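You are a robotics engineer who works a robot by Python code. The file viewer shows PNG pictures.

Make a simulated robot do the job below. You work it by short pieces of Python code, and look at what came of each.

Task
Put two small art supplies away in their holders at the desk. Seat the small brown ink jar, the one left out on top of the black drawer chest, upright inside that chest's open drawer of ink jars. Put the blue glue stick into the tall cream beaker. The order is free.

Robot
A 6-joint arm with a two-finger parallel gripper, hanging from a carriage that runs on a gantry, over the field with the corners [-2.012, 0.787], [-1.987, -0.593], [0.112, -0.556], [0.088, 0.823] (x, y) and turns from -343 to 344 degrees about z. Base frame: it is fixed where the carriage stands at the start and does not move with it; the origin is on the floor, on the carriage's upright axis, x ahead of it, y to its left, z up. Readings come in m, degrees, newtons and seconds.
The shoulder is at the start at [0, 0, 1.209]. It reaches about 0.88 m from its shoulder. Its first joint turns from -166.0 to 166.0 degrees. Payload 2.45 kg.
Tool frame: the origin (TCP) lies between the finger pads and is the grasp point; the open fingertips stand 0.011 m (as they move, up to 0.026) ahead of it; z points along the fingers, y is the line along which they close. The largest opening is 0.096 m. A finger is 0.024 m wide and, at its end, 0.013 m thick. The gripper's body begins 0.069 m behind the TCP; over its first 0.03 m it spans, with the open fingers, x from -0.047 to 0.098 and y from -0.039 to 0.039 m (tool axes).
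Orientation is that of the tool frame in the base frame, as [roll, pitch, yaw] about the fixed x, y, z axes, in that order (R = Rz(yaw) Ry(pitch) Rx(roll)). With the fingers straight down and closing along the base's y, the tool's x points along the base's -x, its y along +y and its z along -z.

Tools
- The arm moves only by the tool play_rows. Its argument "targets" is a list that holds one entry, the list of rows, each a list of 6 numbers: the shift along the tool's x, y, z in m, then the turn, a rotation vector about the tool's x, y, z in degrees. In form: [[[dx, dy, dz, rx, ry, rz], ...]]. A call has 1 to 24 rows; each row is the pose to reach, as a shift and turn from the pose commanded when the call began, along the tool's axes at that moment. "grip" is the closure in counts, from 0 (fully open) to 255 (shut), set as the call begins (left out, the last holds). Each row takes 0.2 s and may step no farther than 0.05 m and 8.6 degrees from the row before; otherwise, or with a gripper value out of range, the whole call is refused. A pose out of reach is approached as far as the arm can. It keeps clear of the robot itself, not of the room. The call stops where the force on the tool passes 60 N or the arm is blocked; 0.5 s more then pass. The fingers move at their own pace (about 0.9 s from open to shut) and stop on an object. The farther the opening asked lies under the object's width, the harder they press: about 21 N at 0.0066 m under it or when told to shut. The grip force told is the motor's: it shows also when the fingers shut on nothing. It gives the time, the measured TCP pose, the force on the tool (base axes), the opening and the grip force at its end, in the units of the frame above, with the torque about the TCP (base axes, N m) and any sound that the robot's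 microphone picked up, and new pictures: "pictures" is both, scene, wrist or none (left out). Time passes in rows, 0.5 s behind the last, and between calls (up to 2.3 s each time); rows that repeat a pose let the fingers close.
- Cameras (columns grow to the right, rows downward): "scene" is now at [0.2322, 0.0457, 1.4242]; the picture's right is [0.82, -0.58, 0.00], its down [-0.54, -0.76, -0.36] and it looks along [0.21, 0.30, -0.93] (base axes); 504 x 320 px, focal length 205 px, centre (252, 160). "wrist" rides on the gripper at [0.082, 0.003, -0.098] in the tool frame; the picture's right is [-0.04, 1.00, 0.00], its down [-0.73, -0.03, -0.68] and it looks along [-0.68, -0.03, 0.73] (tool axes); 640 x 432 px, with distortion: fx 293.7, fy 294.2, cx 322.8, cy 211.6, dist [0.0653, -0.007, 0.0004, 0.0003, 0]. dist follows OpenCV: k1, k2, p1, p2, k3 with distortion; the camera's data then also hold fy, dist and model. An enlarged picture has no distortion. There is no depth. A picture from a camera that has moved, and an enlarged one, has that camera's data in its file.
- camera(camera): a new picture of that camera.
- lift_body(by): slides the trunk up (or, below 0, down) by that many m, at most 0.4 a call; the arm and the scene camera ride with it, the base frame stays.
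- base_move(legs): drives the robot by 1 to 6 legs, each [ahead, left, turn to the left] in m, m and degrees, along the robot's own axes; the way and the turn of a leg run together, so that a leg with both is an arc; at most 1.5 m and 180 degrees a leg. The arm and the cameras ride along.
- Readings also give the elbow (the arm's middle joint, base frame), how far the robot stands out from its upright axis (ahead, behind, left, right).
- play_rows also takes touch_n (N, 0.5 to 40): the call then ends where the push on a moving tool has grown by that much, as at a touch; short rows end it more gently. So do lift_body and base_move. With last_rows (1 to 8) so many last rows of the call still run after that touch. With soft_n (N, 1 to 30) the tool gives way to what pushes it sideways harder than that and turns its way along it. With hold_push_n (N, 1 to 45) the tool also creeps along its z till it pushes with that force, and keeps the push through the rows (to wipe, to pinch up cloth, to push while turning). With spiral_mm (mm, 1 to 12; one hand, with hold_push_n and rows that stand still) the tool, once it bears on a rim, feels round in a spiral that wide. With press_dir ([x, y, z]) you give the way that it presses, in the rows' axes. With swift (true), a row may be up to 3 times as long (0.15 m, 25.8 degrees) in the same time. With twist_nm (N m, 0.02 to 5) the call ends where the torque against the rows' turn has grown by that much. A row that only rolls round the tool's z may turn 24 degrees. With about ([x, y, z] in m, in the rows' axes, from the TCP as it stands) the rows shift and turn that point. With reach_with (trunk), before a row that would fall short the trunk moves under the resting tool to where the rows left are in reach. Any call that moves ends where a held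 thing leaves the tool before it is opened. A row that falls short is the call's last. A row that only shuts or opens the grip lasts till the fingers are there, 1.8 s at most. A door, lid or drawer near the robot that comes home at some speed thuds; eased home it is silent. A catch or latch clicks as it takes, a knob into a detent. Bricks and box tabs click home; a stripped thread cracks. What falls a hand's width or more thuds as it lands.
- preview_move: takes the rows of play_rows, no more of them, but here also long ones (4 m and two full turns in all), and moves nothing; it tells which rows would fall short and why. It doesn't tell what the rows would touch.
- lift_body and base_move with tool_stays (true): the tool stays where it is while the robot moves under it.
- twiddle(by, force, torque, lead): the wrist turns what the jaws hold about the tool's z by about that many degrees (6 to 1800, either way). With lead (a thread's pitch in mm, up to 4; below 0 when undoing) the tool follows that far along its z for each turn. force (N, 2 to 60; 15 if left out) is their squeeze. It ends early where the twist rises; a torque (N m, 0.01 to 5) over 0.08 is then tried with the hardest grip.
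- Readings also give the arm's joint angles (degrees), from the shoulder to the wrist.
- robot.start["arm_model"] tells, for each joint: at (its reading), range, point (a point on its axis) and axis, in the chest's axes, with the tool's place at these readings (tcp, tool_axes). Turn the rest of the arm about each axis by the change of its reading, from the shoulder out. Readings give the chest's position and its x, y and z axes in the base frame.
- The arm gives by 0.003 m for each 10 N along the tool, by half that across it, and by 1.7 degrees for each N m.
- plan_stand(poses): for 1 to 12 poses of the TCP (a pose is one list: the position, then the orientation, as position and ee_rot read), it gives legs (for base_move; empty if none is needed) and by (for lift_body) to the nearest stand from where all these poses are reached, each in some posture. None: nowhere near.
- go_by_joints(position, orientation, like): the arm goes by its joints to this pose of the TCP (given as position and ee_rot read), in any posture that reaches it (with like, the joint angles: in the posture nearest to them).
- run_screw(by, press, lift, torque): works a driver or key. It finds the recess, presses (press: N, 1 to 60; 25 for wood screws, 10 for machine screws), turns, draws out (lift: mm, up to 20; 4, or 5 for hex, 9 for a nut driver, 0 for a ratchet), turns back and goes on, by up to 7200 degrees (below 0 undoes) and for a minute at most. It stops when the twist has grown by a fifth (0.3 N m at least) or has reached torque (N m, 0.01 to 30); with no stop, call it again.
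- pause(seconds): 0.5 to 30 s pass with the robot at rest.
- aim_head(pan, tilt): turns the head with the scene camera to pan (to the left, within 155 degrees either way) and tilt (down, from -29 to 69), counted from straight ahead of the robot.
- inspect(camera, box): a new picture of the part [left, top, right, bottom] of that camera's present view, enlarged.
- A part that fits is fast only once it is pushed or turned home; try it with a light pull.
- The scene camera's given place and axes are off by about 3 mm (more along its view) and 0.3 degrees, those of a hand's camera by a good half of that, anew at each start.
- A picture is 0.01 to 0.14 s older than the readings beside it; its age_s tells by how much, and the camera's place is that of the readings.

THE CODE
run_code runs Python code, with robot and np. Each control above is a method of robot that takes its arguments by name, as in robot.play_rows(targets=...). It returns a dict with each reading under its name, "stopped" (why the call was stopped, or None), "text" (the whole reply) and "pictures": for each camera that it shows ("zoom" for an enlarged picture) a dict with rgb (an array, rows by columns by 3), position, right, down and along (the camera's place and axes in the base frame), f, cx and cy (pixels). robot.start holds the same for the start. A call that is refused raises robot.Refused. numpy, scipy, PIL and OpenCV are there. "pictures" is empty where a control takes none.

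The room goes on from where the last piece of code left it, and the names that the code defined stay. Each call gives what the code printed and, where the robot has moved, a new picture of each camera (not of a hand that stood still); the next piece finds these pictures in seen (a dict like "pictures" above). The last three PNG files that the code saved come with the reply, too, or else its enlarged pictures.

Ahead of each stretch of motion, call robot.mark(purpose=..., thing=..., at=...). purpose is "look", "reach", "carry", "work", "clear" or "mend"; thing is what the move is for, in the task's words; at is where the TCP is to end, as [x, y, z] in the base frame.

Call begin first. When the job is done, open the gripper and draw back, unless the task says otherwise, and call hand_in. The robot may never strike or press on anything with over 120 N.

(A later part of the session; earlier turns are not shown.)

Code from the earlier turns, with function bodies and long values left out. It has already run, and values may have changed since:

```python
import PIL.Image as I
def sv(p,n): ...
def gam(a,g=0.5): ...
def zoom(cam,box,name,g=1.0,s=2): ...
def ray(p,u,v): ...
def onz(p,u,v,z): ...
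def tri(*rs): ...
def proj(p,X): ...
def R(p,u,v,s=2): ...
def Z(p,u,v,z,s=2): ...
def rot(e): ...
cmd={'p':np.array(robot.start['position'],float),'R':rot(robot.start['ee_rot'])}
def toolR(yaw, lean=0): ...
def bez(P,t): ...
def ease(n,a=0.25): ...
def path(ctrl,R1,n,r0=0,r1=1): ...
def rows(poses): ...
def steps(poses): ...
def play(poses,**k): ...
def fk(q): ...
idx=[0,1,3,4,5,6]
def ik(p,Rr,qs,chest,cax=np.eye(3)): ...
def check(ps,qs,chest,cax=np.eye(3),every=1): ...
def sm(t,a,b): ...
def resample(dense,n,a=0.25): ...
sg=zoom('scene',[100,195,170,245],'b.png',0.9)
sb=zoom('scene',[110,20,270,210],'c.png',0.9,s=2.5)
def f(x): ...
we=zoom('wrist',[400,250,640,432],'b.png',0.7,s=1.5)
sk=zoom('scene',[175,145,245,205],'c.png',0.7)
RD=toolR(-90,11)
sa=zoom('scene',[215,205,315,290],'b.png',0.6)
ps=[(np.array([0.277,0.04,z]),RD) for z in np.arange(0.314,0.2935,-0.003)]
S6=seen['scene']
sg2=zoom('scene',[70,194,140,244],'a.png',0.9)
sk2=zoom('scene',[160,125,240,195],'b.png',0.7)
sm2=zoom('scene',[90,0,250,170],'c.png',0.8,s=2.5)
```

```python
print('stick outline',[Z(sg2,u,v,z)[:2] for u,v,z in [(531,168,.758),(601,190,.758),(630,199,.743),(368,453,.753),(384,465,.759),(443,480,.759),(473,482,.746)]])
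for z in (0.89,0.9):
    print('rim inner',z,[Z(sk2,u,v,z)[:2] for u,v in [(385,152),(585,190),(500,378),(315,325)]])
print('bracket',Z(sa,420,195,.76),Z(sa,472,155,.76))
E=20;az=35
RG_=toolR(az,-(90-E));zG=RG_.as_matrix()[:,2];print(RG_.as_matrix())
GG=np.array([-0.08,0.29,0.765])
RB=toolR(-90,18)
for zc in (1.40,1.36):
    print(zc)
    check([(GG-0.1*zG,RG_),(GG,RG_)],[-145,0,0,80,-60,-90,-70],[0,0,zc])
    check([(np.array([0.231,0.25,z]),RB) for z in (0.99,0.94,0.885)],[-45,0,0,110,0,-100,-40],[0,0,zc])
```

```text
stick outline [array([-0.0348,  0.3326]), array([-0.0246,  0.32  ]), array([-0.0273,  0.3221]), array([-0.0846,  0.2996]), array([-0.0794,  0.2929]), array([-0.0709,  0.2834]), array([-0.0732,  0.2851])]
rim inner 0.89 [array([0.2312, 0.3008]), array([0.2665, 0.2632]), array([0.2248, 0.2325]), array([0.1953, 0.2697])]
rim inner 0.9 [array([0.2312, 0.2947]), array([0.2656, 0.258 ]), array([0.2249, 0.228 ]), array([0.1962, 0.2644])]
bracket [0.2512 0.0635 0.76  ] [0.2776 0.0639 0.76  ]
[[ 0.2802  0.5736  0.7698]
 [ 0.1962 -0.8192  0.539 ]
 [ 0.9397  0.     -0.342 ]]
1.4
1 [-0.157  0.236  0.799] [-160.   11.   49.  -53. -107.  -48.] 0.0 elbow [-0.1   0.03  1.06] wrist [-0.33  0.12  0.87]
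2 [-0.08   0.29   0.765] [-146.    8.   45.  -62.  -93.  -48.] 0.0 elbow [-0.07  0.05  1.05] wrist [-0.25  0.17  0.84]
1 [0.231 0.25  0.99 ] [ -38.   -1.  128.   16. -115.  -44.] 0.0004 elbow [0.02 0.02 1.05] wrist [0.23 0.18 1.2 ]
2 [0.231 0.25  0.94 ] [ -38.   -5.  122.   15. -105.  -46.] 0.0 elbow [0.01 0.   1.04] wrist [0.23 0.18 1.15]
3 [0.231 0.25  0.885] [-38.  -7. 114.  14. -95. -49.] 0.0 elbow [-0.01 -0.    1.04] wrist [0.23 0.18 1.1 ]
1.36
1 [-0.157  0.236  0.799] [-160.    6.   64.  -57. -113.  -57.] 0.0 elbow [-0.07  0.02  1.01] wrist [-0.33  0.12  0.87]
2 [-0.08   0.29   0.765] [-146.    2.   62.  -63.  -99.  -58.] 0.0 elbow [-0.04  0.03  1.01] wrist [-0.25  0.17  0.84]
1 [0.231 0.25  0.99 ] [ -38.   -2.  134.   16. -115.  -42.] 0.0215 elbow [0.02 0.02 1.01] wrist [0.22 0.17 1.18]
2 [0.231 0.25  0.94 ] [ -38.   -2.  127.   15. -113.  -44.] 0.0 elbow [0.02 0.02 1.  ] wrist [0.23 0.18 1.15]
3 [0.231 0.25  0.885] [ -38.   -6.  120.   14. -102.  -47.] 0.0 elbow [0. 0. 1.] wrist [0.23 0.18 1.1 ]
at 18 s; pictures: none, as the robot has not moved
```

```python
robot.mark(purpose='clear',thing='small brown ink jar',at=[0.277,0.04,0.61])
cmd['p']=np.array([0.277,0.04,0.2989]);cmd['R']=RD
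r=play([(cmd['p'],cmd['R'])],grip=92,pictures='wrist')
I.fromarray(gam(r['pictures']['wrist']['rgb'],0.45)).save('a.png')
if r['width']>0.055 and not r['stopped']:
    r=robot.lift_body(by=0.31);print(r['text'])
    cmd['p']=cmd['p']+np.array([0,0,0.31])
```

```text
clock: 18.3
position: [0.2765, 0.0397, 0.2989]
ee_rot: [-179.8, 11.0, -90.0]
wrist_force: [0.4, -0.1, -0.3]
mean force: [-0.49, 0.0, 0.34]
torque: [0.04, 0.0, 0.02]
width: 0.0616
gripper_force: 0.0
joint angles: [0.6, 6.1, 0.0, 42.0, 14.7, -49.0, -100.2]
elbow: [0.0726, -0.0027, 0.7479]
joints allow a turn about the tool's z of: [270.0, -70.0]
trunk travel left (down, up): [-0.288, 0.314]
robot x, y, heading: [0.0021, -0.0006, -0.3]
stands out: [0.331, 0.094, 0.121, 0.094]
chest position: [-0.0011, 0.0, 1.0942]
chest axes: [[1.0, 0.0, 0.0], [0.0, 1.0, 0.0], [0.0, 0.0, 1.0]]
head pan, tilt: [54.8, 68.8]
clock: 22.5
position: [0.2776, 0.0399, 0.6084]
ee_rot: [-179.8, 11.0, -90.1]
wrist_force: [0.5, -0.2, 0.4]
torque: [0.02, 0.0, 0.04]
width: 0.0616
gripper_force: 0.1
joint angles: [0.7, 6.4, 0.0, 41.5, 14.7, -48.8, -100.4]
elbow: [0.0748, -0.0016, 1.0549]
trunk travel left (down, up): [-0.598, 0.004]
robot x, y, heading: [0.0021, -0.0006, -0.3]
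stands out: [0.331, 0.094, 0.121, 0.094]
chest position: [-0.0009, -0.0001, 1.4043]
chest axes: [[1.0, 0.0, 0.0], [0.0, 1.0, 0.0], [0.0, 0.0, 1.0]]
head pan, tilt: [54.8, 68.8]
at 23 s; pictures: scene, wrist, a.png
```

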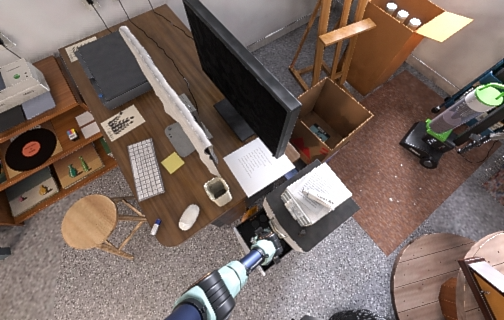

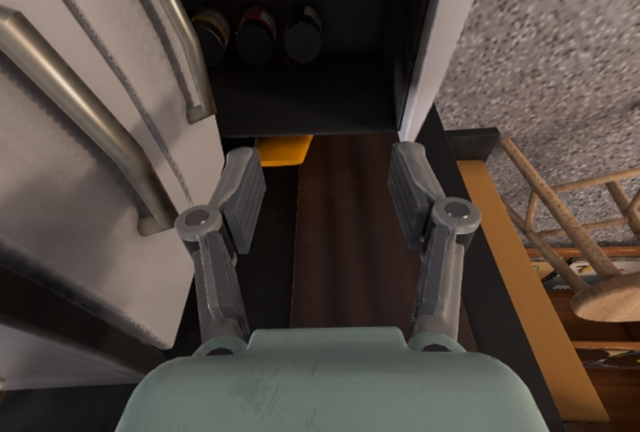

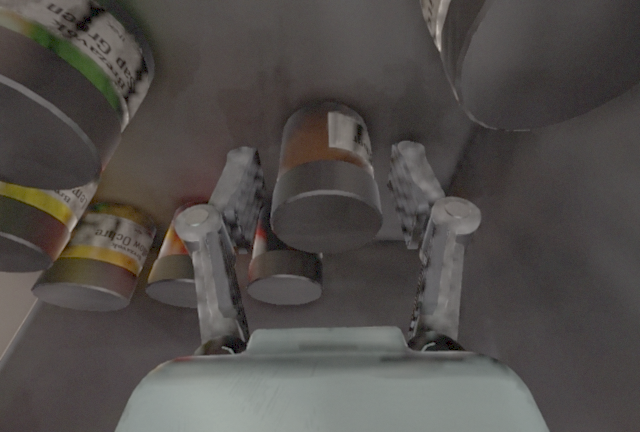

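```python
S7=seen['scene']
sg3=zoom('scene',[130,210,185,245],'a.png',0.9)
sk3=zoom('scene',[190,170,245,212],'b.png',0.7)
sx=zoom('scene',[0,0,260,170],'c.png',0.8,s=2.5)
```

```text
a.png (320, 504, 3) 1876.8 1116.0 -457.1
b.png (320, 504, 3) 1564.0 514.9 -76.2
c.png (320, 504, 3) 386.4 474.4 301.2
at 23 s; pictures: a.png, b.png, c.png
```

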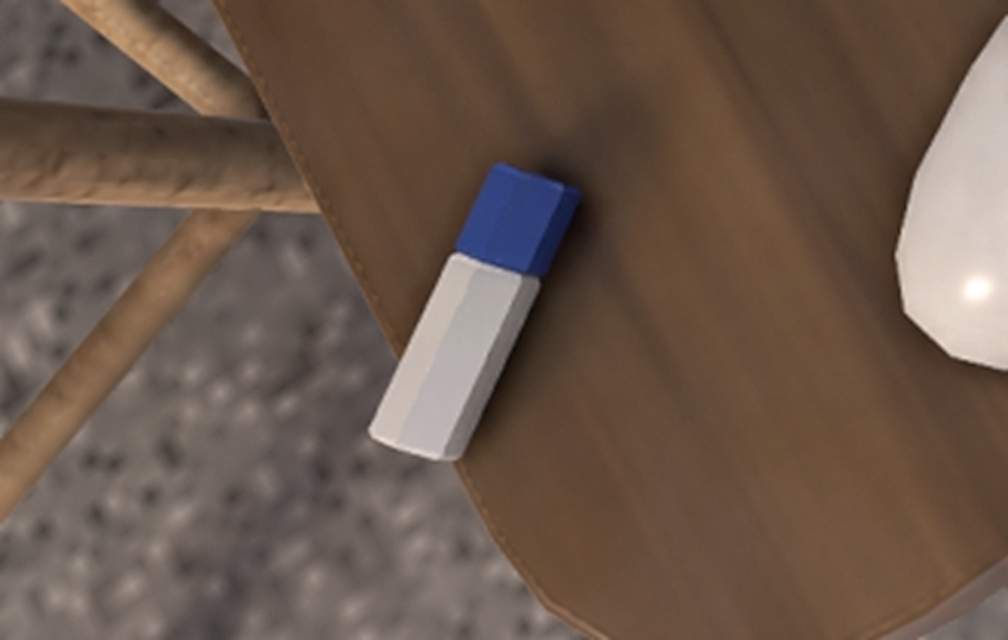

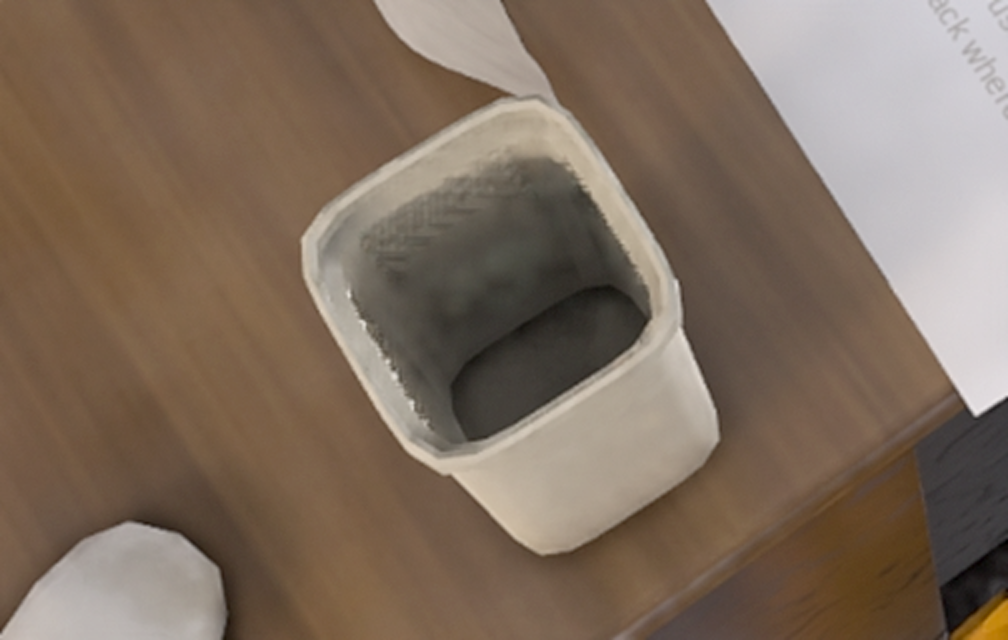

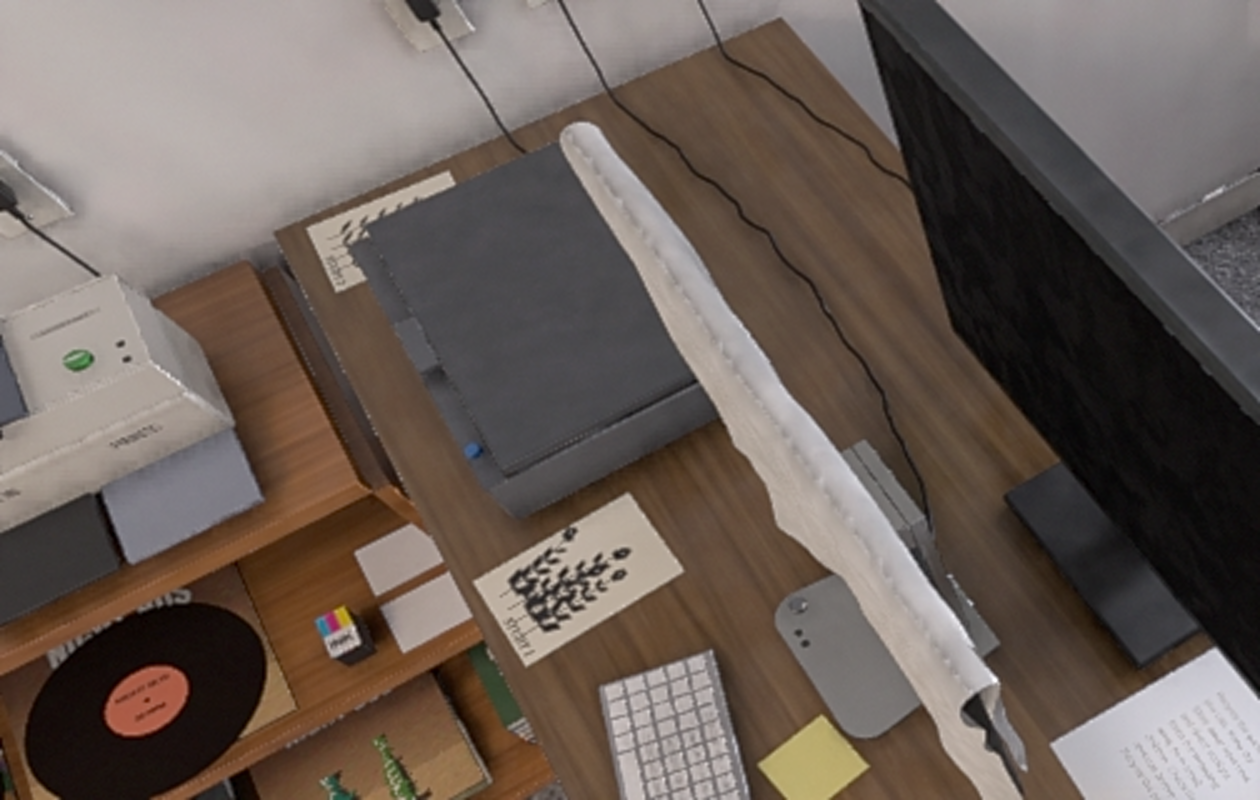

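```python
for nm,a,b in [('blue end L',(498,165),(531,168)),('blue end M',(564,184),(601,190)),('blue end R',(580,191),(630,199)),('white end L',(369,431),(368,453)),('white end M',(440,459),(443,480)),('white end R',(459,458),(473,482))]:
    print(nm,tri(R(sg3,*a),R(sg2,*b)))
for nm,a,b in [('rim L',(302,241),(263,229)),('rim T',(537,97),(502,95)),('rim R',(678,286),(637,272)),('rim B',(439,467),(392,437)),('base',(545,555),(545,584)),('paper',(975,417),(931,465))]:
    print(nm,tri(R(sk3,*a),R(sk2,*b)))
print('inner bottom',tri(R(sk3,460,372),R(sk,452,392)),tri(R(sk3,600,286),R(sk,575,323)))
print('sticky',tri(R(sx,821,716,2.5),R(sm2,495,533,2.5)))
qn=np.array(r['joint angles']);CH=np.array(r['chest position'])
preG=GG-0.05*zG+np.array([0,0,0.04])
qg,e,_=ik(preG,RG_,[-150,8,0,50,-55,-100,-50],CH);print(preG,qg,e)
off=cmd['p']-(fk(qn)[0]+CH);print(off)
dense=[]
for t in np.linspace(0,1,200):
    q=qn+(qg-qn)*t
    a,b,_=fk(q);dense.append((a+CH+off*(1-t),b))
ps=resample(dense,24,0.2);print(steps(ps));check(ps,qn,CH,every=2)
```

```text
blue end L (array([-0.0359,  0.3322,  0.7574]), [0.0011, 0.0011])
blue end M (array([-0.0264,  0.3205,  0.7557]), [0.0009, 0.0009])
blue end R (array([-0.0274,  0.3207,  0.7445]), [0.001, 0.001])
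white end L (array([-0.0844,  0.2983,  0.7544]), [0.0009, 0.0009])
white end M (array([-0.0741,  0.2844,  0.7545]), [0.0012, 0.0012])
white end R (array([-0.0737,  0.2844,  0.7461]), [0.0009, 0.0009])
rim L (array([0.1972, 0.2905, 0.9048]), [0.0008, 0.0008])
rim T (array([0.2607, 0.2873, 0.9078]), [0.001, 0.001])
rim R (array([0.2634, 0.2306, 0.9047]), [0.001, 0.001])
rim B (array([0.1967, 0.2265, 0.9068]), [0.0015, 0.0015])
base (array([0.1995, 0.2283, 0.7528]), [0.001, 0.001])
paper (array([0.3155, 0.19  , 0.761 ]), [0.0002, 0.0002])
inner bottom (array([0.2075, 0.2804, 0.7683]), [0.0012, 0.0012]) (array([0.2512, 0.2814, 0.7574]), [0.0005, 0.0005])
sticky (array([0.1579, 0.5632, 0.7468]), [0.0014, 0.0014])
[-0.1185  0.2631  0.8221] [-153.505     3.512     0.       62.8374  -59.152  -105.8729  -56.8238] 4.212268675150094e-16
[0.0003 0.0013 0.0007]
(np.float64(0.03237912602583357), np.float64(9.24379277569117))
1 [0.275 0.045 0.609] [  -1.    6.   42.   14.  -49. -100.] 0.0 elbow [0.07 0.   1.06] wrist [0.28 0.   0.83]
3 [0.263 0.069 0.611] [ -8.   6.  43.  11. -52. -98.] 0.0 elbow [0.07 0.01 1.06] wrist [0.28 0.04 0.83]
5 [0.237 0.108 0.615] [-21.   6.  45.   4. -57. -94.] 0.0 elbow [0.07 0.03 1.06] wrist [0.26 0.1  0.84]
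7 [0.206 0.143 0.624] [-37.   6.  47.  -3. -63. -90.] 0.0 elbow [0.06 0.04 1.06] wrist [0.23 0.18 0.84]
9 [0.175 0.172 0.638] [-54.   5.  49. -11. -69. -85.] 0.0 elbow [0.04 0.06 1.06] wrist [0.17 0.24 0.85]
11 [0.144 0.2   0.658] [-71.   5.  51. -20. -75. -80.] 0.0 elbow [0.02 0.06 1.05] wrist [0.1  0.29 0.86]
13 [0.11  0.228 0.682] [-88.   5.  54. -28. -82. -75.] 0.0 elbow [0.   0.07 1.05] wrist [0.01 0.31 0.86]
15 [0.069 0.254 0.71 ] [-104.    4.   56.  -35.  -87.  -71.] 0.0 elbow [-0.02  0.06  1.05] wrist [-0.07  0.3   0.87]
17 [0.021 0.272 0.741] [-119.    4.   58.  -43.  -93.  -67.] 0.0 elbow [-0.03  0.05  1.05] wrist [-0.15  0.28  0.88]
19 [-0.034  0.279  0.774] [-133.    4.   60.  -49.  -98.  -63.] 0.0 elbow [-0.04  0.04  1.05] wrist [-0.22  0.23  0.89]
21 [-0.085  0.273  0.803] [-146.    4.   62.  -55. -103.  -59.] 0.0 elbow [-0.05  0.03  1.05] wrist [-0.27  0.18  0.89]
23 [-0.113  0.265  0.819] [-152.    4.   63.  -59. -105.  -57.] 0.0 elbow [-0.05  0.03  1.05] wrist [-0.29  0.15  0.9 ]
24 [-0.118  0.263  0.822] [-154.    4.   63.  -59. -106.  -57.] 0.0 elbow [-0.05  0.03  1.05] wrist [-0.29  0.14  0.9 ]
at 23 s; pictures: none, as the robot has not moved
```

```python
OB={'desk':([-0.078,0.197,0],[0.56,1.6,0.745]),'beaker':([0.19,0.22,0.74],[0.272,0.302,0.906]),'chest':([0.345,-0.13,0],[0.72,0.17,0.666]),'drawer':([0.14,-0.13,0.2],[0.4,0.165,0.45]),'mouse':([0.02,0.225,0.74],[0.125,0.305,0.78]),'screen':([0.225,0.31,0.74],[0.29,0.95,1.115]),'box':([0.435,-0.05,0.66],[0.66,0.13,0.85])}
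def handpts(w=0.06):
    P=[]
    for x in np.linspace(-0.05,0.098,5):
        for y in (-0.043,0,0.043):
            for z in (-0.069,-0.1,-0.14):P.append([x,y,z])
    for x in (-0.012,0.012):
        for s_ in(-1,1):
            P+= [[x,s_*(w/2+0.013),0.025],[x,s_*w/2,0.025],[1.5*x,s_*(w/2+0.021),-0.025]]
    return np.array(P)
def bd(P,b): return np.linalg.norm(np.maximum(0,np.maximum(np.array(b[0])-P,P-np.array(b[1]))),axis=1).min()
def clear(ps,qs,chest,w=0.06):
    q=np.array(qs,float);H=handpts(w)
    for i,(p,Rr) in enumerate(ps):
        q,e,pts=ik(p,Rr,q,np.array(chest))
        P=Rr.apply(H)+p;A=np.linspace(pts[3],pts[5],8)
        d={k:min(bd(P,b),bd(A,b)-0.075) for k,b in OB.items()};k=min(d,key=d.get)
        print(i+1,np.round(p,3),np.round(q[idx]),round(e,4),k,round(d[k],3))
ps=path([[0.20,0.04,0.74],[0.10,0.13,0.90],[-0.05,0.25,0.86],preG],RG_,23,0.02,1.0)
print(steps(ps));clear(ps,qn,CH)
print(robot.preview_move(targets=[rows(ps)])['text'])
```

```text
(np.float64(0.030975409776489812), np.float64(7.815677102963864))
1 [0.274 0.04  0.613] [   0.    5.   45.   14.  -51. -100.] 0.0 chest 0.02
2 [0.269 0.04  0.623] [  0.   2.  52.  13. -53. -99.] 0.0 chest 0.025
3 [0.261 0.041 0.636] [ -1.  -3.  61.  11. -55. -99.] 0.0 chest 0.033
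4 [0.25  0.044 0.654] [  -3.   -9.   71.    9.  -56. -100.] 0.0 chest 0.048
5 [0.235 0.048 0.677] [  -7.  -15.   81.    6.  -56. -100.] 0.0 chest 0.062
6 [0.219 0.055 0.701] [-12. -21.  90.   3. -55. -99.] 0.0 chest 0.08
7 [0.201 0.064 0.725] [-20. -27.  98.  -2. -53. -95.] 0.0 desk 0.093
8 [0.182 0.074 0.748] [-31. -32. 103. -10. -51. -86.] 0.0 beaker 0.088
9 [0.163 0.086 0.769] [-48. -36. 108. -21. -53. -71.] 0.0 desk 0.075
10 [0.143 0.1   0.788] [-70. -38. 111. -31. -61. -52.] 0.0 desk 0.067
11 [0.121 0.114 0.805] [-92. -38. 112. -37. -74. -39.] 0.0 desk 0.066
12 [0.099 0.13  0.819] [-110.  -35.  112.  -39.  -86.  -32.] 0.0 mouse 0.06
13 [0.076 0.147 0.831] [-122.  -32.  111.  -41.  -96.  -31.] 0.0 mouse 0.055
14 [0.052 0.164 0.841] [-131.  -27.  108.  -43. -103.  -33.] 0.0 mouse 0.054
15 [0.027 0.182 0.847] [-137.  -23.  105.  -46. -107.  -37.] 0.0 mouse 0.054
16 [0.002 0.199 0.85 ] [-141.  -18.  100.  -49. -110.  -41.] 0.0 mouse 0.057
17 [-0.024  0.216  0.85 ] [-144.  -14.   94.  -51. -111.  -46.] 0.0 mouse 0.054
18 [-0.05   0.232  0.847] [-147.   -9.   87.  -54. -111.  -50.] 0.0 mouse 0.06
19 [-0.073  0.245  0.841] [-149.   -5.   80.  -56. -110.  -53.] 0.0 desk 0.069
20 [-0.091  0.254  0.835] [-151.   -2.   74.  -58. -108.  -55.] 0.0 desk 0.066
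21 [-0.105  0.259  0.829] [-152.    1.   68.  -58. -107.  -56.] 0.0 desk 0.062
22 [-0.114  0.262  0.824] [-153.    3.   65.  -59. -106.  -57.] 0.0 desk 0.059
23 [-0.118  0.263  0.822] [-154.    4.   63.  -59. -106.  -57.] 0.0 desk 0.057
every row is in reach
at 23 s; pictures: scene, wrist
```

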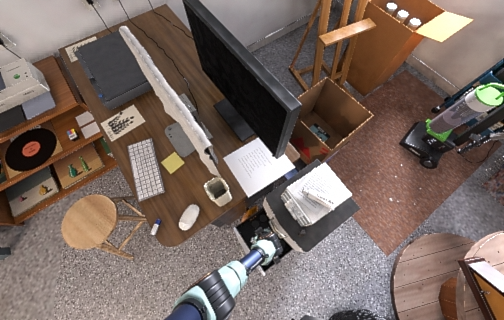

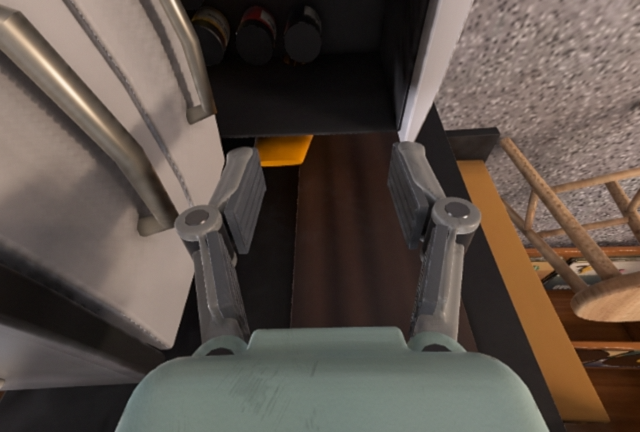

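```python
ps=path([[0.22,0.05,0.75],[0.13,0.20,0.95],[-0.04,0.28,0.87],preG],RG_,24,0.03,1.0)
print(steps(ps));clear(ps,qn,CH)
pv=robot.preview_move(targets=[rows(ps)])['text'];print(pv)
md=min(bd(Rr.apply(handpts())+p,b) for p,Rr in ps[4:] for b in OB.values());print(md)
if 'every row' in pv and md>0.04:
    robot.mark(purpose='reach',thing='blue glue stick',at=list(map(float,GG)))
    r=play(ps,grip=145)
```

```text
(np.float64(0.03131810353684095), np.float64(7.567240631477907))
1 [0.275 0.04  0.614] [  0.   5.  45.  14. -51. -99.] 0.0 chest 0.019
2 [0.271 0.042 0.623] [  0.   2.  51.  14. -54. -98.] 0.0 chest 0.023
3 [0.265 0.044 0.637] [ -1.  -2.  60.  12. -56. -98.] 0.0 chest 0.029
4 [0.257 0.048 0.656] [ -4.  -7.  70.  10. -58. -98.] 0.0 chest 0.04
5 [0.247 0.055 0.679] [ -7. -13.  79.   7. -59. -97.] 0.0 chest 0.051
6 [0.234 0.065 0.705] [-13. -18.  89.   3. -58. -96.] 0.0 chest 0.067
7 [0.22  0.077 0.73 ] [-20. -24.  97.  -1. -57. -92.] 0.0 beaker 0.086
8 [0.205 0.091 0.754] [-30. -28. 103.  -8. -57. -86.] 0.0 beaker 0.07
9 [0.189 0.105 0.777] [-42. -31. 108. -16. -58. -77.] 0.0 beaker 0.059
10 [0.172 0.121 0.798] [-57. -33. 112. -24. -62. -65.] 0.0 beaker 0.055
11 [0.153 0.137 0.817] [-74. -34. 114. -32. -69. -55.] 0.0 beaker 0.043
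12 [0.132 0.154 0.833] [-89. -33. 115. -37. -78. -48.] 0.0 beaker 0.039
13 [0.11  0.171 0.847] [-102.  -31.  115.  -41.  -87.  -45.] 0.0 beaker 0.044
14 [0.087 0.189 0.858] [-113.  -28.  113.  -44.  -94.  -44.] 0.0 mouse 0.066
15 [0.061 0.206 0.865] [-121.  -24.  110.  -47. -100.  -46.] 0.0 mouse 0.062
16 [0.035 0.222 0.869] [-128.  -20.  106.  -50. -104.  -48.] 0.0 mouse 0.059
17 [0.007 0.236 0.868] [-134.  -16.  101.  -53. -107.  -51.] 0.0 mouse 0.056
18 [-0.022  0.248  0.864] [-139.  -11.   94.  -55. -108.  -53.] 0.0 mouse 0.054
19 [-0.05   0.258  0.856] [-143.   -7.   87.  -57. -108.  -55.] 0.0 mouse 0.061
20 [-0.073  0.263  0.846] [-146.   -4.   79.  -58. -108.  -56.] 0.0 mouse 0.072
21 [-0.092  0.265  0.837] [-149.   -1.   73.  -59. -107.  -57.] 0.0 desk 0.068
22 [-0.105  0.265  0.83 ] [-151.    1.   68.  -59. -106.  -57.] 0.0 desk 0.063
23 [-0.114  0.264  0.825] [-153.    3.   65.  -59. -106.  -57.] 0.0 desk 0.059
24 [-0.118  0.263  0.822] [-154.    4.   63.  -59. -106.  -57.] 0.0 desk 0.057
every row is in reach
0.03875066590449886
at 23 s; pictures: scene, wrist
```

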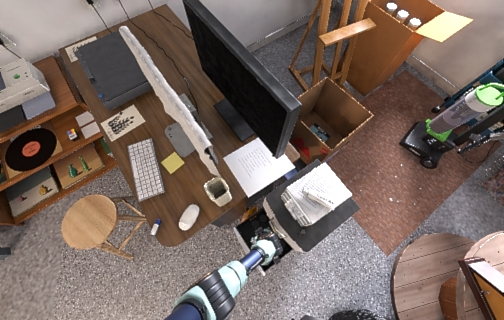

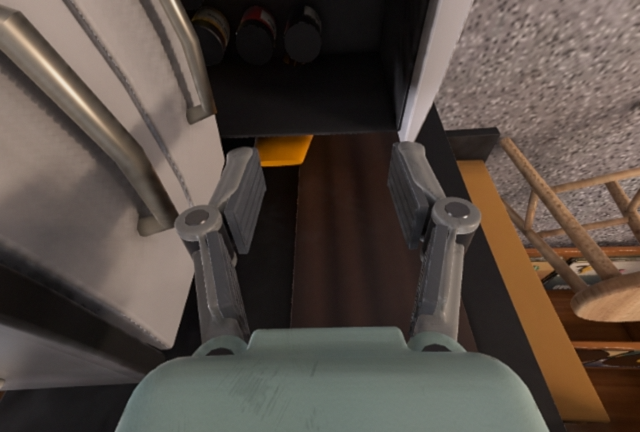

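```python
ps=path([[0.21,0.05,0.75],[0.115,0.18,0.94],[-0.045,0.275,0.87],preG],RG_,24,0.03,1.0)
pv=robot.preview_move(targets=[rows(ps)])['text'];print(pv)
md=min(bd(Rr.apply(handpts())+p,b) for p,Rr in ps[4:] for b in OB.values());print(md)
if 'every row' in pv and md>0.04:
    robot.mark(purpose='reach',thing='blue glue stick',at=list(map(float,GG)))
    r=play(ps,grip=145)
```

```text
every row is in reach
0.0506738356109681
clock: 27.8
position: [-0.1183, 0.2643, 0.8224]
ee_rot: [-179.6, -70.2, 34.4]
wrist_force: [0.3, 0.9, 1.0]
torque: [0.01, 0.04, 0.02]
width: 0.0414
gripper_force: 0.1
joint angles: [-153.5, 3.8, 0.0, 62.4, -59.2, -106.1, -56.5]
elbow: [-0.0514, 0.0274, 1.0547]
joints allow a turn about the tool's z of: [220.0, -110.0]
trunk travel left (down, up): [-0.598, 0.004]
robot x, y, heading: [0.0021, -0.0006, -0.3]
stands out: [0.331, 0.345, 0.306, 0.094]
chest position: [-0.0009, -0.0001, 1.4043]
chest axes: [[1.0, 0.0, 0.0], [0.0, 1.0, 0.0], [0.0, 0.0, 1.0]]
head pan, tilt: [54.8, 68.8]
at 28 s; pictures: scene, wrist
```

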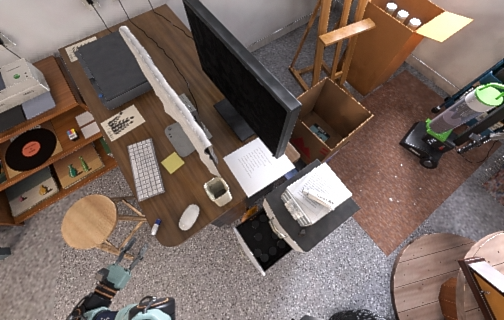

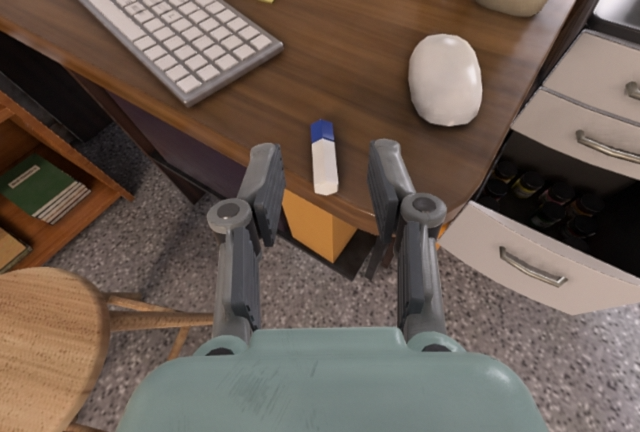

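```python
W8=seen['wrist'];S8=seen['scene']
wg=zoom('wrist',[255,110,395,205],'a.png',0.9,s=1.5)
sd=zoom('scene',[225,210,305,280],'b.png',0.4)
wk=zoom('wrist',[160,20,310,120],'c.png',0.9,s=1.5)
```

```text
a.png (435, 640, 3) 1348.0 310.0 463.7
b.png (320, 504, 3) 938.4 192.6 -228.6
c.png (435, 640, 3) 1282.2 694.5 820.3
at 28 s; pictures: a.png, b.png, c.png
```

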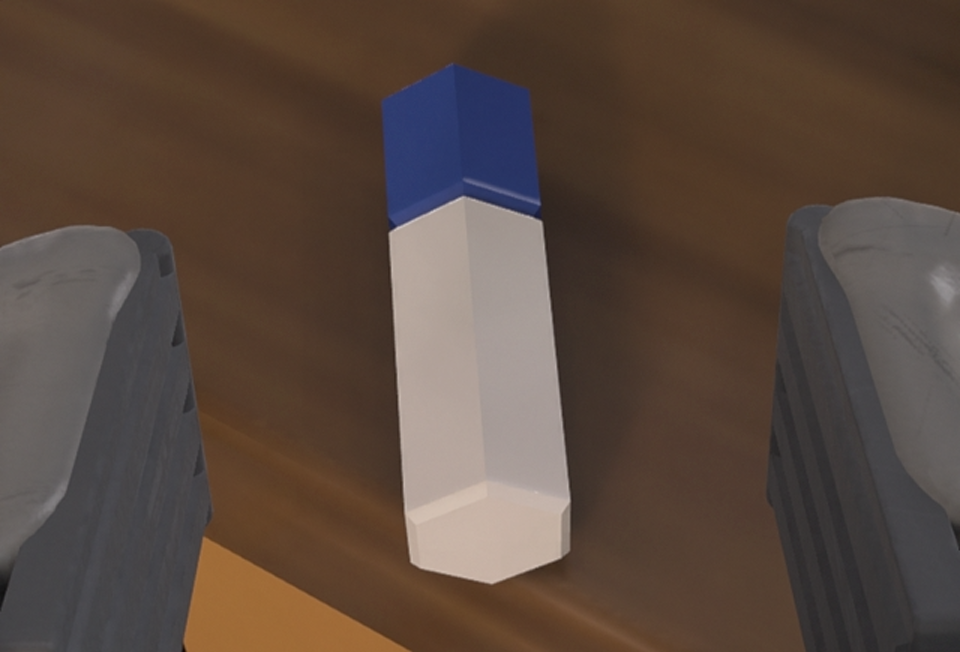

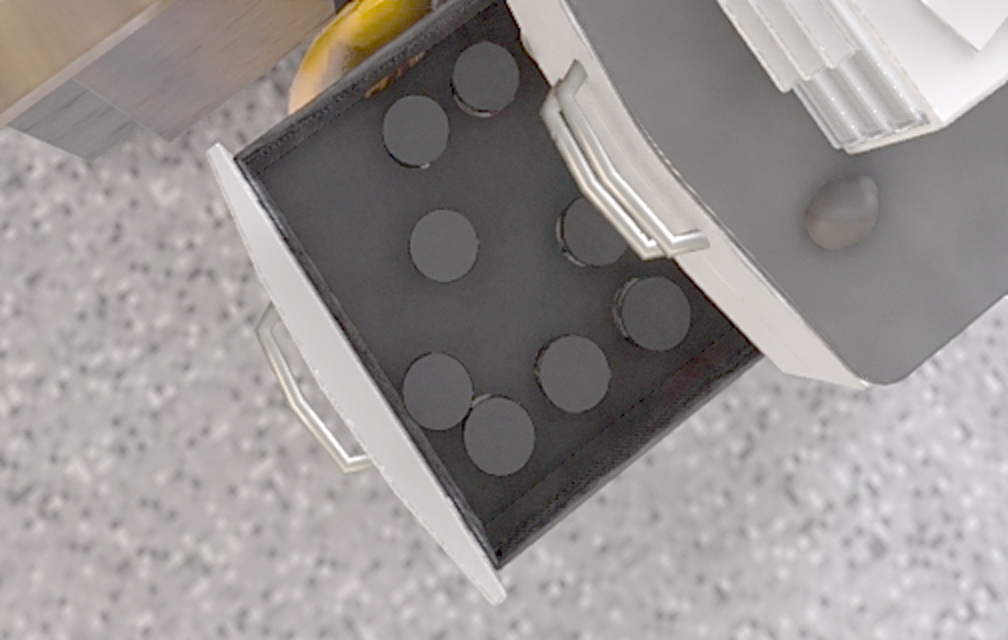

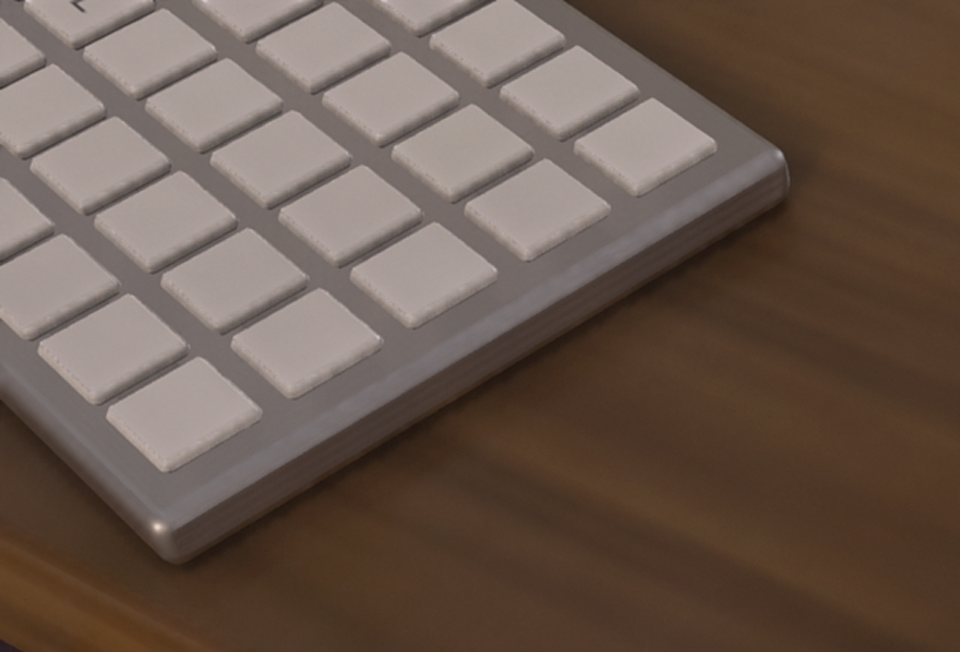

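```python
for nm,a,b,c_ in [('blue RT',(529,91),(601,190),(564,184)),('blue LT',(383,101),(529,169),(497,165)),('white RT',(569,502),(443,480),(440,459)),('white top',(487,481),(384,465),(390,443)),('white RB',(570,549),(476,480),(460,456)),('white LT',(406,512),(368,453),(369,431))]:
    print(nm,tri(R(wg,*a,1.5),R(sg2,*b)),tri(R(wg,*a,1.5),R(sg3,*c_)))
for z in (0.758,0.762):
    a=Z(wg,487,481,z,1.5);b=Z(wg,455,63,z,1.5);print(z,a,b,np.linalg.norm(a-b),np.degrees(np.arctan2(*(b-a)[[1,0]])))
print('bottom vertex',Z(wg,492,583,.742,1.5),Z(wg,492,583,.745,1.5))
print('kbd corner',tri(R(wk,785,200,1.5),R(we,808,361,1.5)),tri(R(wk,782,155,1.5),R(sb,429,664,2.5)))
Rm=rot(r['ee_rot'])
for u,v in [(168,235),(792,212)]:
    o,d=R(wg,u,v,1.5);o=Rm.inv().apply(o-r['position']);d=Rm.inv().apply(d)
    print('tip',o+d*(0.012-o[0])/d[0])
for u,v in [(212,515),(768,492)]:
    o,d=R(wg,u,v,1.5);o=Rm.inv().apply(o-r['position']);d=Rm.inv().apply(d)
    print('tip low',o+d*(-0.012-o[0])/d[0])
```

```text
blue RT (array([-0.0258,  0.3206,  0.7549]), [0.0008, 0.0008]) (array([-0.0269,  0.3195,  0.7559]), [0.0003, 0.0003])
blue LT (array([-0.0365,  0.3337,  0.7551]), [0.0004, 0.0004]) (array([-0.0374,  0.3323,  0.7561]), [0.0003, 0.0003])
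white RT (array([-0.0725,  0.2845,  0.7561]), [0.0002, 0.0002]) (array([-0.0736,  0.2831,  0.758 ]), [0.0005, 0.0005])
white top (array([-0.0778,  0.2912,  0.7617]), [0.0004, 0.0004]) (array([-0.0789,  0.2901,  0.7636]), [0.0001, 0.0001])
white RB (array([-0.0722,  0.2846,  0.7465]), [0.0003, 0.0003]) (array([-0.0732,  0.2835,  0.7482]), [0.0002, 0.0002])
white LT (array([-0.0827,  0.298 ,  0.7563]), [0.0002, 0.0002]) (array([-0.0837,  0.2968,  0.7581]), [0.0002, 0.0002])
0.758 [-0.076   0.2922  0.758 ] [-0.0295  0.3277  0.758 ] 0.05854722943257767 37.42724912828815
0.762 [-0.0781  0.2906  0.762 ] [-0.0327  0.3254  0.762 ] 0.05721433860884224 37.427249128288125
bottom vertex [-0.0783  0.2906  0.742 ] [-0.0797  0.2895  0.745 ]
kbd corner (array([0.0372, 0.4207, 0.7421]), [0.0003, 0.0003]) (array([0.0398, 0.4234, 0.7482]), [0.001, 0.001])
tip [ 0.012  -0.0191  0.0244]
tip [0.012  0.0238 0.0246]
tip low [-0.012 -0.019  0.024]
tip low [-0.012   0.0237  0.0247]
at 28 s; pictures: none, as the robot has not moved
```

```python
E=18;RG_=toolR(37.4,-(90-E));zG=RG_.as_matrix()[:,2]
GG=np.array([-0.0826,0.2898,0.7648])
ps=path([GG-0.025*zG+[0,0,0.008],GG],RG_,6,0,0.7)
robot.mark(purpose='reach',thing='blue glue stick',at=list(map(float,GG)))
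r=play(ps)
wg2=zoom('wrist',[230,50,430,210],'a.png',0.9,s=1.5)
```

```text
clock: 29.4
position: [-0.0812, 0.2884, 0.7625]
ee_rot: [179.6, -72.1, 37.5]
wrist_force: [-0.5, -0.4, 0.6]
torque: [-0.02, -0.01, 0.02]
width: 0.0414
gripper_force: 0.0
joint angles: [-147.0, 9.7, 0.0, 38.5, -63.6, -92.1, -44.7]
elbow: [-0.078, 0.0537, 1.0595]
joints allow a turn about the tool's z of: [210.0, -120.0]
trunk travel left (down, up): [-0.598, 0.004]
robot x, y, heading: [0.0021, -0.0006, -0.3]
stands out: [0.331, 0.31, 0.333, 0.095]
chest position: [-0.0009, -0.0001, 1.4043]
chest axes: [[1.0, 0.0, 0.0], [0.0, 1.0, 0.0], [0.0, 0.0, 1.0]]
head pan, tilt: [54.8, 68.8]
a.png (435, 640, 3) 814.3 300.4 439.4
at 29 s; pictures: scene, wrist, a.png
```

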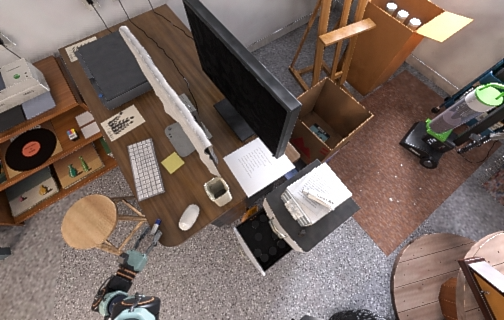

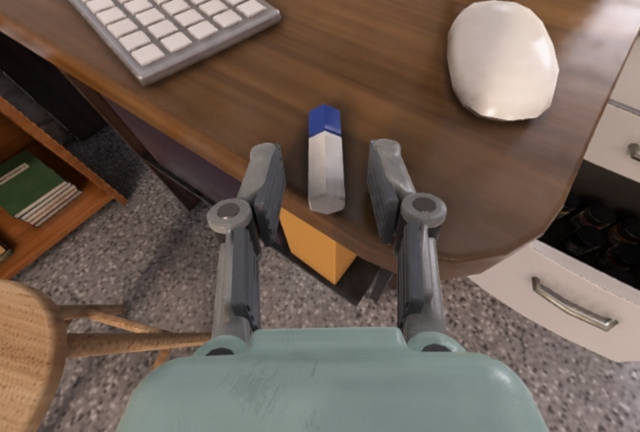

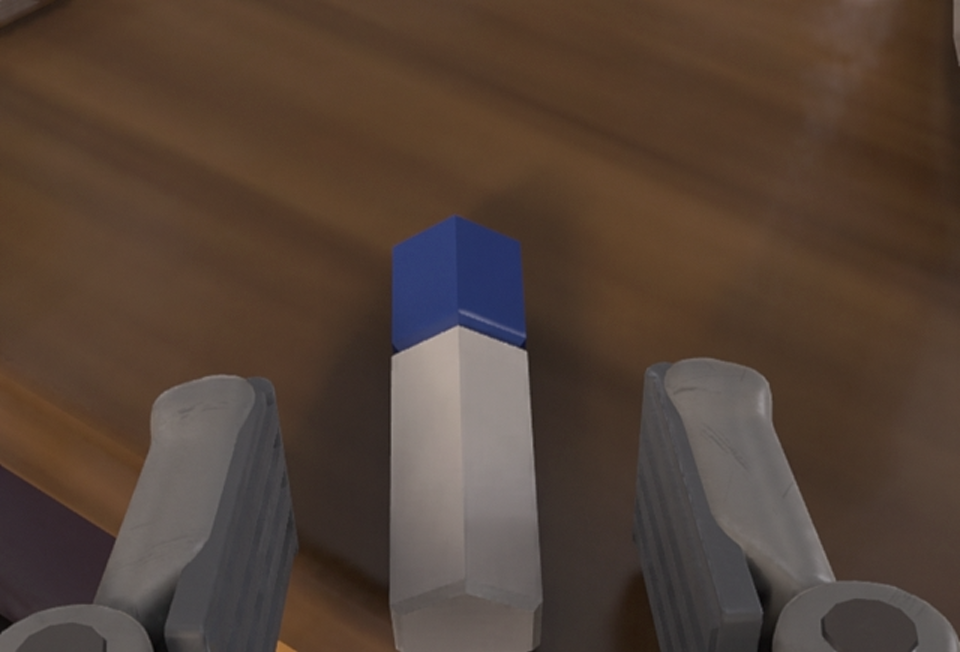

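```python
r=play([(cmd['p'],cmd['R'])],grip=255)
wg3=zoom('wrist',[230,70,430,230],'a.png',0.9,s=1.5)
Rm=rot(r['ee_rot'])
A_t=Rm.inv().apply(np.array([-0.079,0.290,0.752])-r['position']);B_t=Rm.inv().apply(np.array([-0.0305,0.327,0.752])-r['position'])
print(A_t,B_t)
qn=np.array(r['joint angles'])
RB=toolR(-96,20)
BC=np.array([0.2295,0.260])
def tcp_for(tip,Rr): return np.array(tip)-Rr.apply(B_t)
preB=tcp_for([BC[0],BC[1]-0.002,0.925],RB);print(preB)
qb,e,_=ik(preB,RB,[-38,0,0,125,15,-110,-40],CH);print(qb,e)
dense=[]
off=cmd['p']-(fk(qn)[0]+CH)
ps=path([GG+[0,0,0.13],[0.0,0.25,0.99],[0.12,0.22,1.0],preB],RB,24,0.08,1.0)
print(steps(ps))
def clear2(ps,qs):
    q=np.array(qs,float);H=np.r_[handpts(0.017),[B_t+[0.01,0,0],B_t-[0.01,0,0],B_t+[0,0.01,0],B_t-[0,0.01,0]]]
    for i,(p,Rr) in enumerate(ps):
        q,e,pts=ik(p,Rr,q,CH)
        P=Rr.apply(H)+p;A=np.linspace(pts[3],pts[5],8)
        d={k:min(bd(P,b),bd(A,b)-0.075) for k,b in OB.items()};k=min(d,key=d.get)
        print(i+1,np.round(p,3),np.round(q[idx]),round(e,4),k,round(d[k],3),'screen',round(d['screen'],3))
clear2(ps,qn)
```

```text
clock: 30.2
position: [-0.0813, 0.2884, 0.7624]
ee_rot: [179.7, -72.2, 37.6]
wrist_force: [-0.7, -0.9, -0.2]
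mean force: [-0.02, 0.2, -0.14]
torque: [-0.02, 0.0, 0.0]
width: 0.0199
gripper_force: 21.1
joint angles: [-147.0, 9.6, 0.0, 38.6, -63.6, -92.0, -44.7]
elbow: [-0.078, 0.0537, 1.0595]
joints allow a turn about the tool's z of: [210.0, -120.0]
trunk travel left (down, up): [-0.598, 0.004]
robot x, y, heading: [0.0021, -0.0006, -0.3]
stands out: [0.331, 0.31, 0.324, 0.095]
chest position: [-0.0009, -0.0001, 1.4043]
chest axes: [[1.0, 0.0, 0.0], [0.0, 1.0, 0.0], [0.0, 0.0, 1.0]]
head pan, tilt: [54.8, 68.8]
a.png (435, 640, 3) 809.9 300.6 384.4
[-0.009   0.0001  0.0058] [0.0096 0.0001 0.0639]
[0.2282 0.2452 0.9884]
[ -37.5526   -4.1215    0.      129.8591   15.3935 -110.9503  -39.0478] 6.86630980736928e-15
(np.float64(0.023607023414657608), np.float64(8.507846541379326))
1 [-0.083  0.29   0.769] [-147.    8.   42.  -64.  -93.  -47.] 0.0 desk 0.004 screen 0.251
2 [-0.082  0.29   0.776] [-147.    6.   47.  -64.  -94.  -49.] 0.0 desk 0.011 screen 0.251
3 [-0.082  0.289  0.788] [-147.    4.   53.  -64.  -96.  -52.] 0.0 desk 0.023 screen 0.25
4 [-0.08   0.288  0.804] [-147.    2.   60.  -64.  -98.  -55.] 0.0 desk 0.038 screen 0.248
5 [-0.076  0.287  0.823] [-145.   -1.   68.  -62. -101.  -55.] 0.0 mouse 0.048 screen 0.243
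6 [-0.07   0.284  0.845] [-143.   -3.   77.  -60. -104.  -54.] 0.0 mouse 0.055 screen 0.235
7 [-0.061  0.28   0.867] [-141.   -5.   86.  -58. -107.  -53.] 0.0 mouse 0.065 screen 0.225
8 [-0.05   0.276  0.887] [-139.   -7.   94.  -56. -109.  -51.] 0.0 mouse 0.077 screen 0.214
9 [-0.037  0.271  0.906] [-135.   -9.  102.  -54. -111.  -50.] 0.0 mouse 0.09 screen 0.202
10 [-0.021  0.266  0.923] [-132.  -11.  110.  -52. -112.  -48.] 0.0 mouse 0.103 screen 0.189
11 [-0.004  0.261  0.939] [-127.  -13.  117.  -49. -113.  -46.] 0.0 mouse 0.115 screen 0.177
12 [0.014 0.256 0.952] [-122.  -15.  123.  -46. -113.  -44.] 0.0 beaker 0.121 screen 0.164
13 [0.035 0.251 0.963] [-115.  -16.  129.  -42. -112.  -43.] 0.0 beaker 0.105 screen 0.149
14 [0.056 0.246 0.973] [-107.  -18.  134.  -37. -110.  -43.] 0.0 beaker 0.09 screen 0.134
15 [0.078 0.242 0.98 ] [ -97.  -19.  137.  -31. -109.  -43.] 0.0 beaker 0.074 screen 0.12
16 [0.101 0.239 0.985] [ -87.  -18.  140.  -24. -107.  -44.] 0.0 beaker 0.058 screen 0.107
17 [0.124 0.238 0.989] [ -75.  -17.  141.  -17. -107.  -45.] 0.0 beaker 0.042 screen 0.093
18 [0.147 0.237 0.991] [ -65.  -15.  141.   -9. -107.  -46.] 0.0 beaker 0.03 screen 0.075
19 [0.17  0.237 0.992] [ -55.  -13.  139.   -1. -109.  -46.] 0.0 beaker 0.021 screen 0.051
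20 [0.19  0.239 0.991] [ -48.  -10.  137.    5. -110.  -45.] 0.0 beaker 0.019 screen 0.04
21 [0.205 0.241 0.99 ] [ -43.   -8.  134.    9. -110.  -43.] 0.0 beaker 0.018 screen 0.042
22 [0.217 0.243 0.989] [ -40.   -6.  132.   12. -111.  -41.] 0.0 beaker 0.017 screen 0.043
23 [0.225 0.244 0.989] [ -38.   -5.  131.   14. -111.  -40.] 0.0 beaker 0.016 screen 0.042
24 [0.228 0.245 0.988] [ -38.   -4.  130.   15. -111.  -39.] 0.0 beaker 0.016 screen 0.042
at 30 s; pictures: scene, wrist, a.png
```

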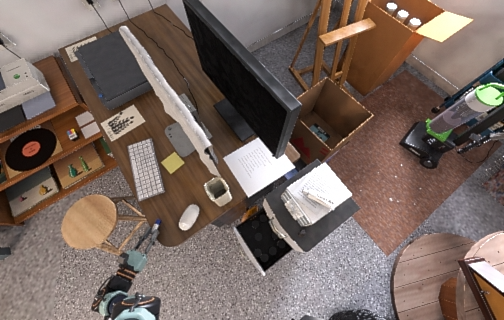

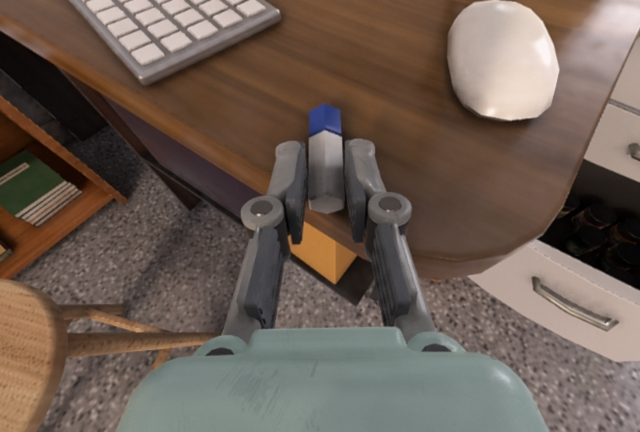

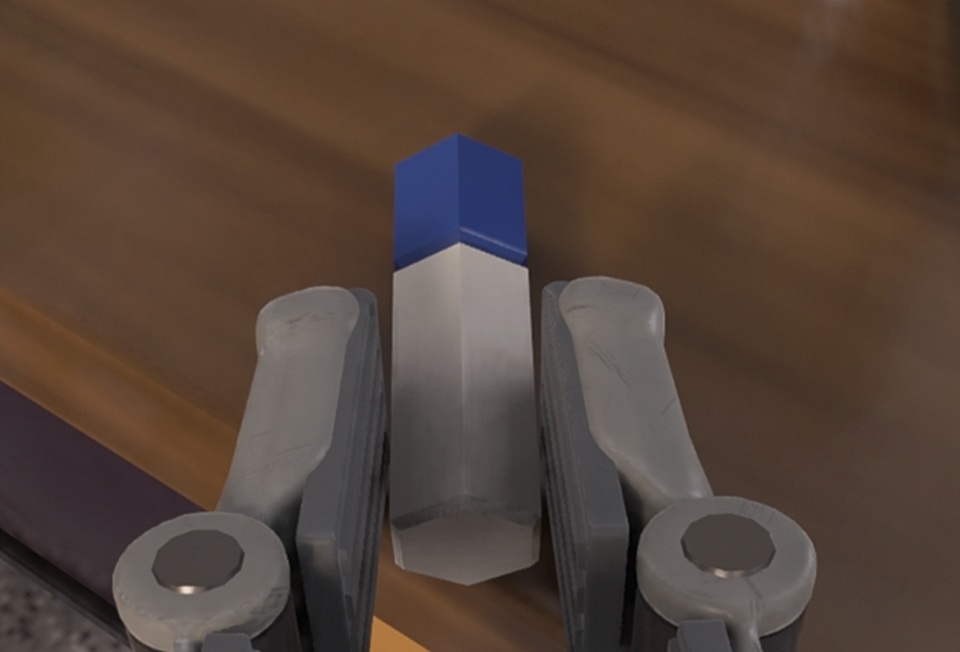

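```python
RB=toolR(-92,20)
preB=tcp_for([BC[0],BC[1]-0.002,0.928],RB)
ps=path([GG+[0,0,0.13],[0.0,0.25,0.99],[0.12,0.22,1.005],preB],RB,24,0.07,1.0)
print(steps(ps))
pv=robot.preview_move(targets=[rows(ps)])['text'];print(pv)
if 'every row' in pv:
    robot.mark(purpose='carry',thing='blue glue stick',at=[0.229,0.253,0.893])
    r=play(ps)
    wb=zoom('wrist',[190,40,460,230],'a.png',0.8,s=1.5)
    sk4=zoom('scene',[180,160,260,220],'b.png',0.7)
```

```text
(np.float64(0.023737664019067222), np.float64(8.266189529948935))
every row is in reach
clock: 35.4
position: [0.2285, 0.2448, 0.9908]
ee_rot: [180.0, 20.1, -92.2]
wrist_force: [-0.6, -0.4, 0.3]
torque: [-0.04, -0.01, -0.02]
width: 0.0199
gripper_force: 21.1
joint angles: [-36.9, -3.5, 0.0, 129.7, 16.7, -112.3, -42.6]
elbow: [0.011, 0.0074, 1.049]
joints allow a turn about the tool's z of: [210.0, -130.0]
trunk travel left (down, up): [-0.598, 0.004]
robot x, y, heading: [0.0021, -0.0006, -0.3]
stands out: [0.331, 0.096, 0.266, 0.096]
chest position: [-0.0009, -0.0001, 1.4043]
chest axes: [[1.0, 0.0, 0.0], [0.0, 1.0, 0.0], [0.0, 0.0, 1.0]]
head pan, tilt: [54.8, 68.8]
a.png (435, 640, 3) 685.9 315.1 392.1
b.png (320, 504, 3) 1094.8 422.7 0.0
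at 35 s; pictures: scene, wrist, a.png, b.png
```

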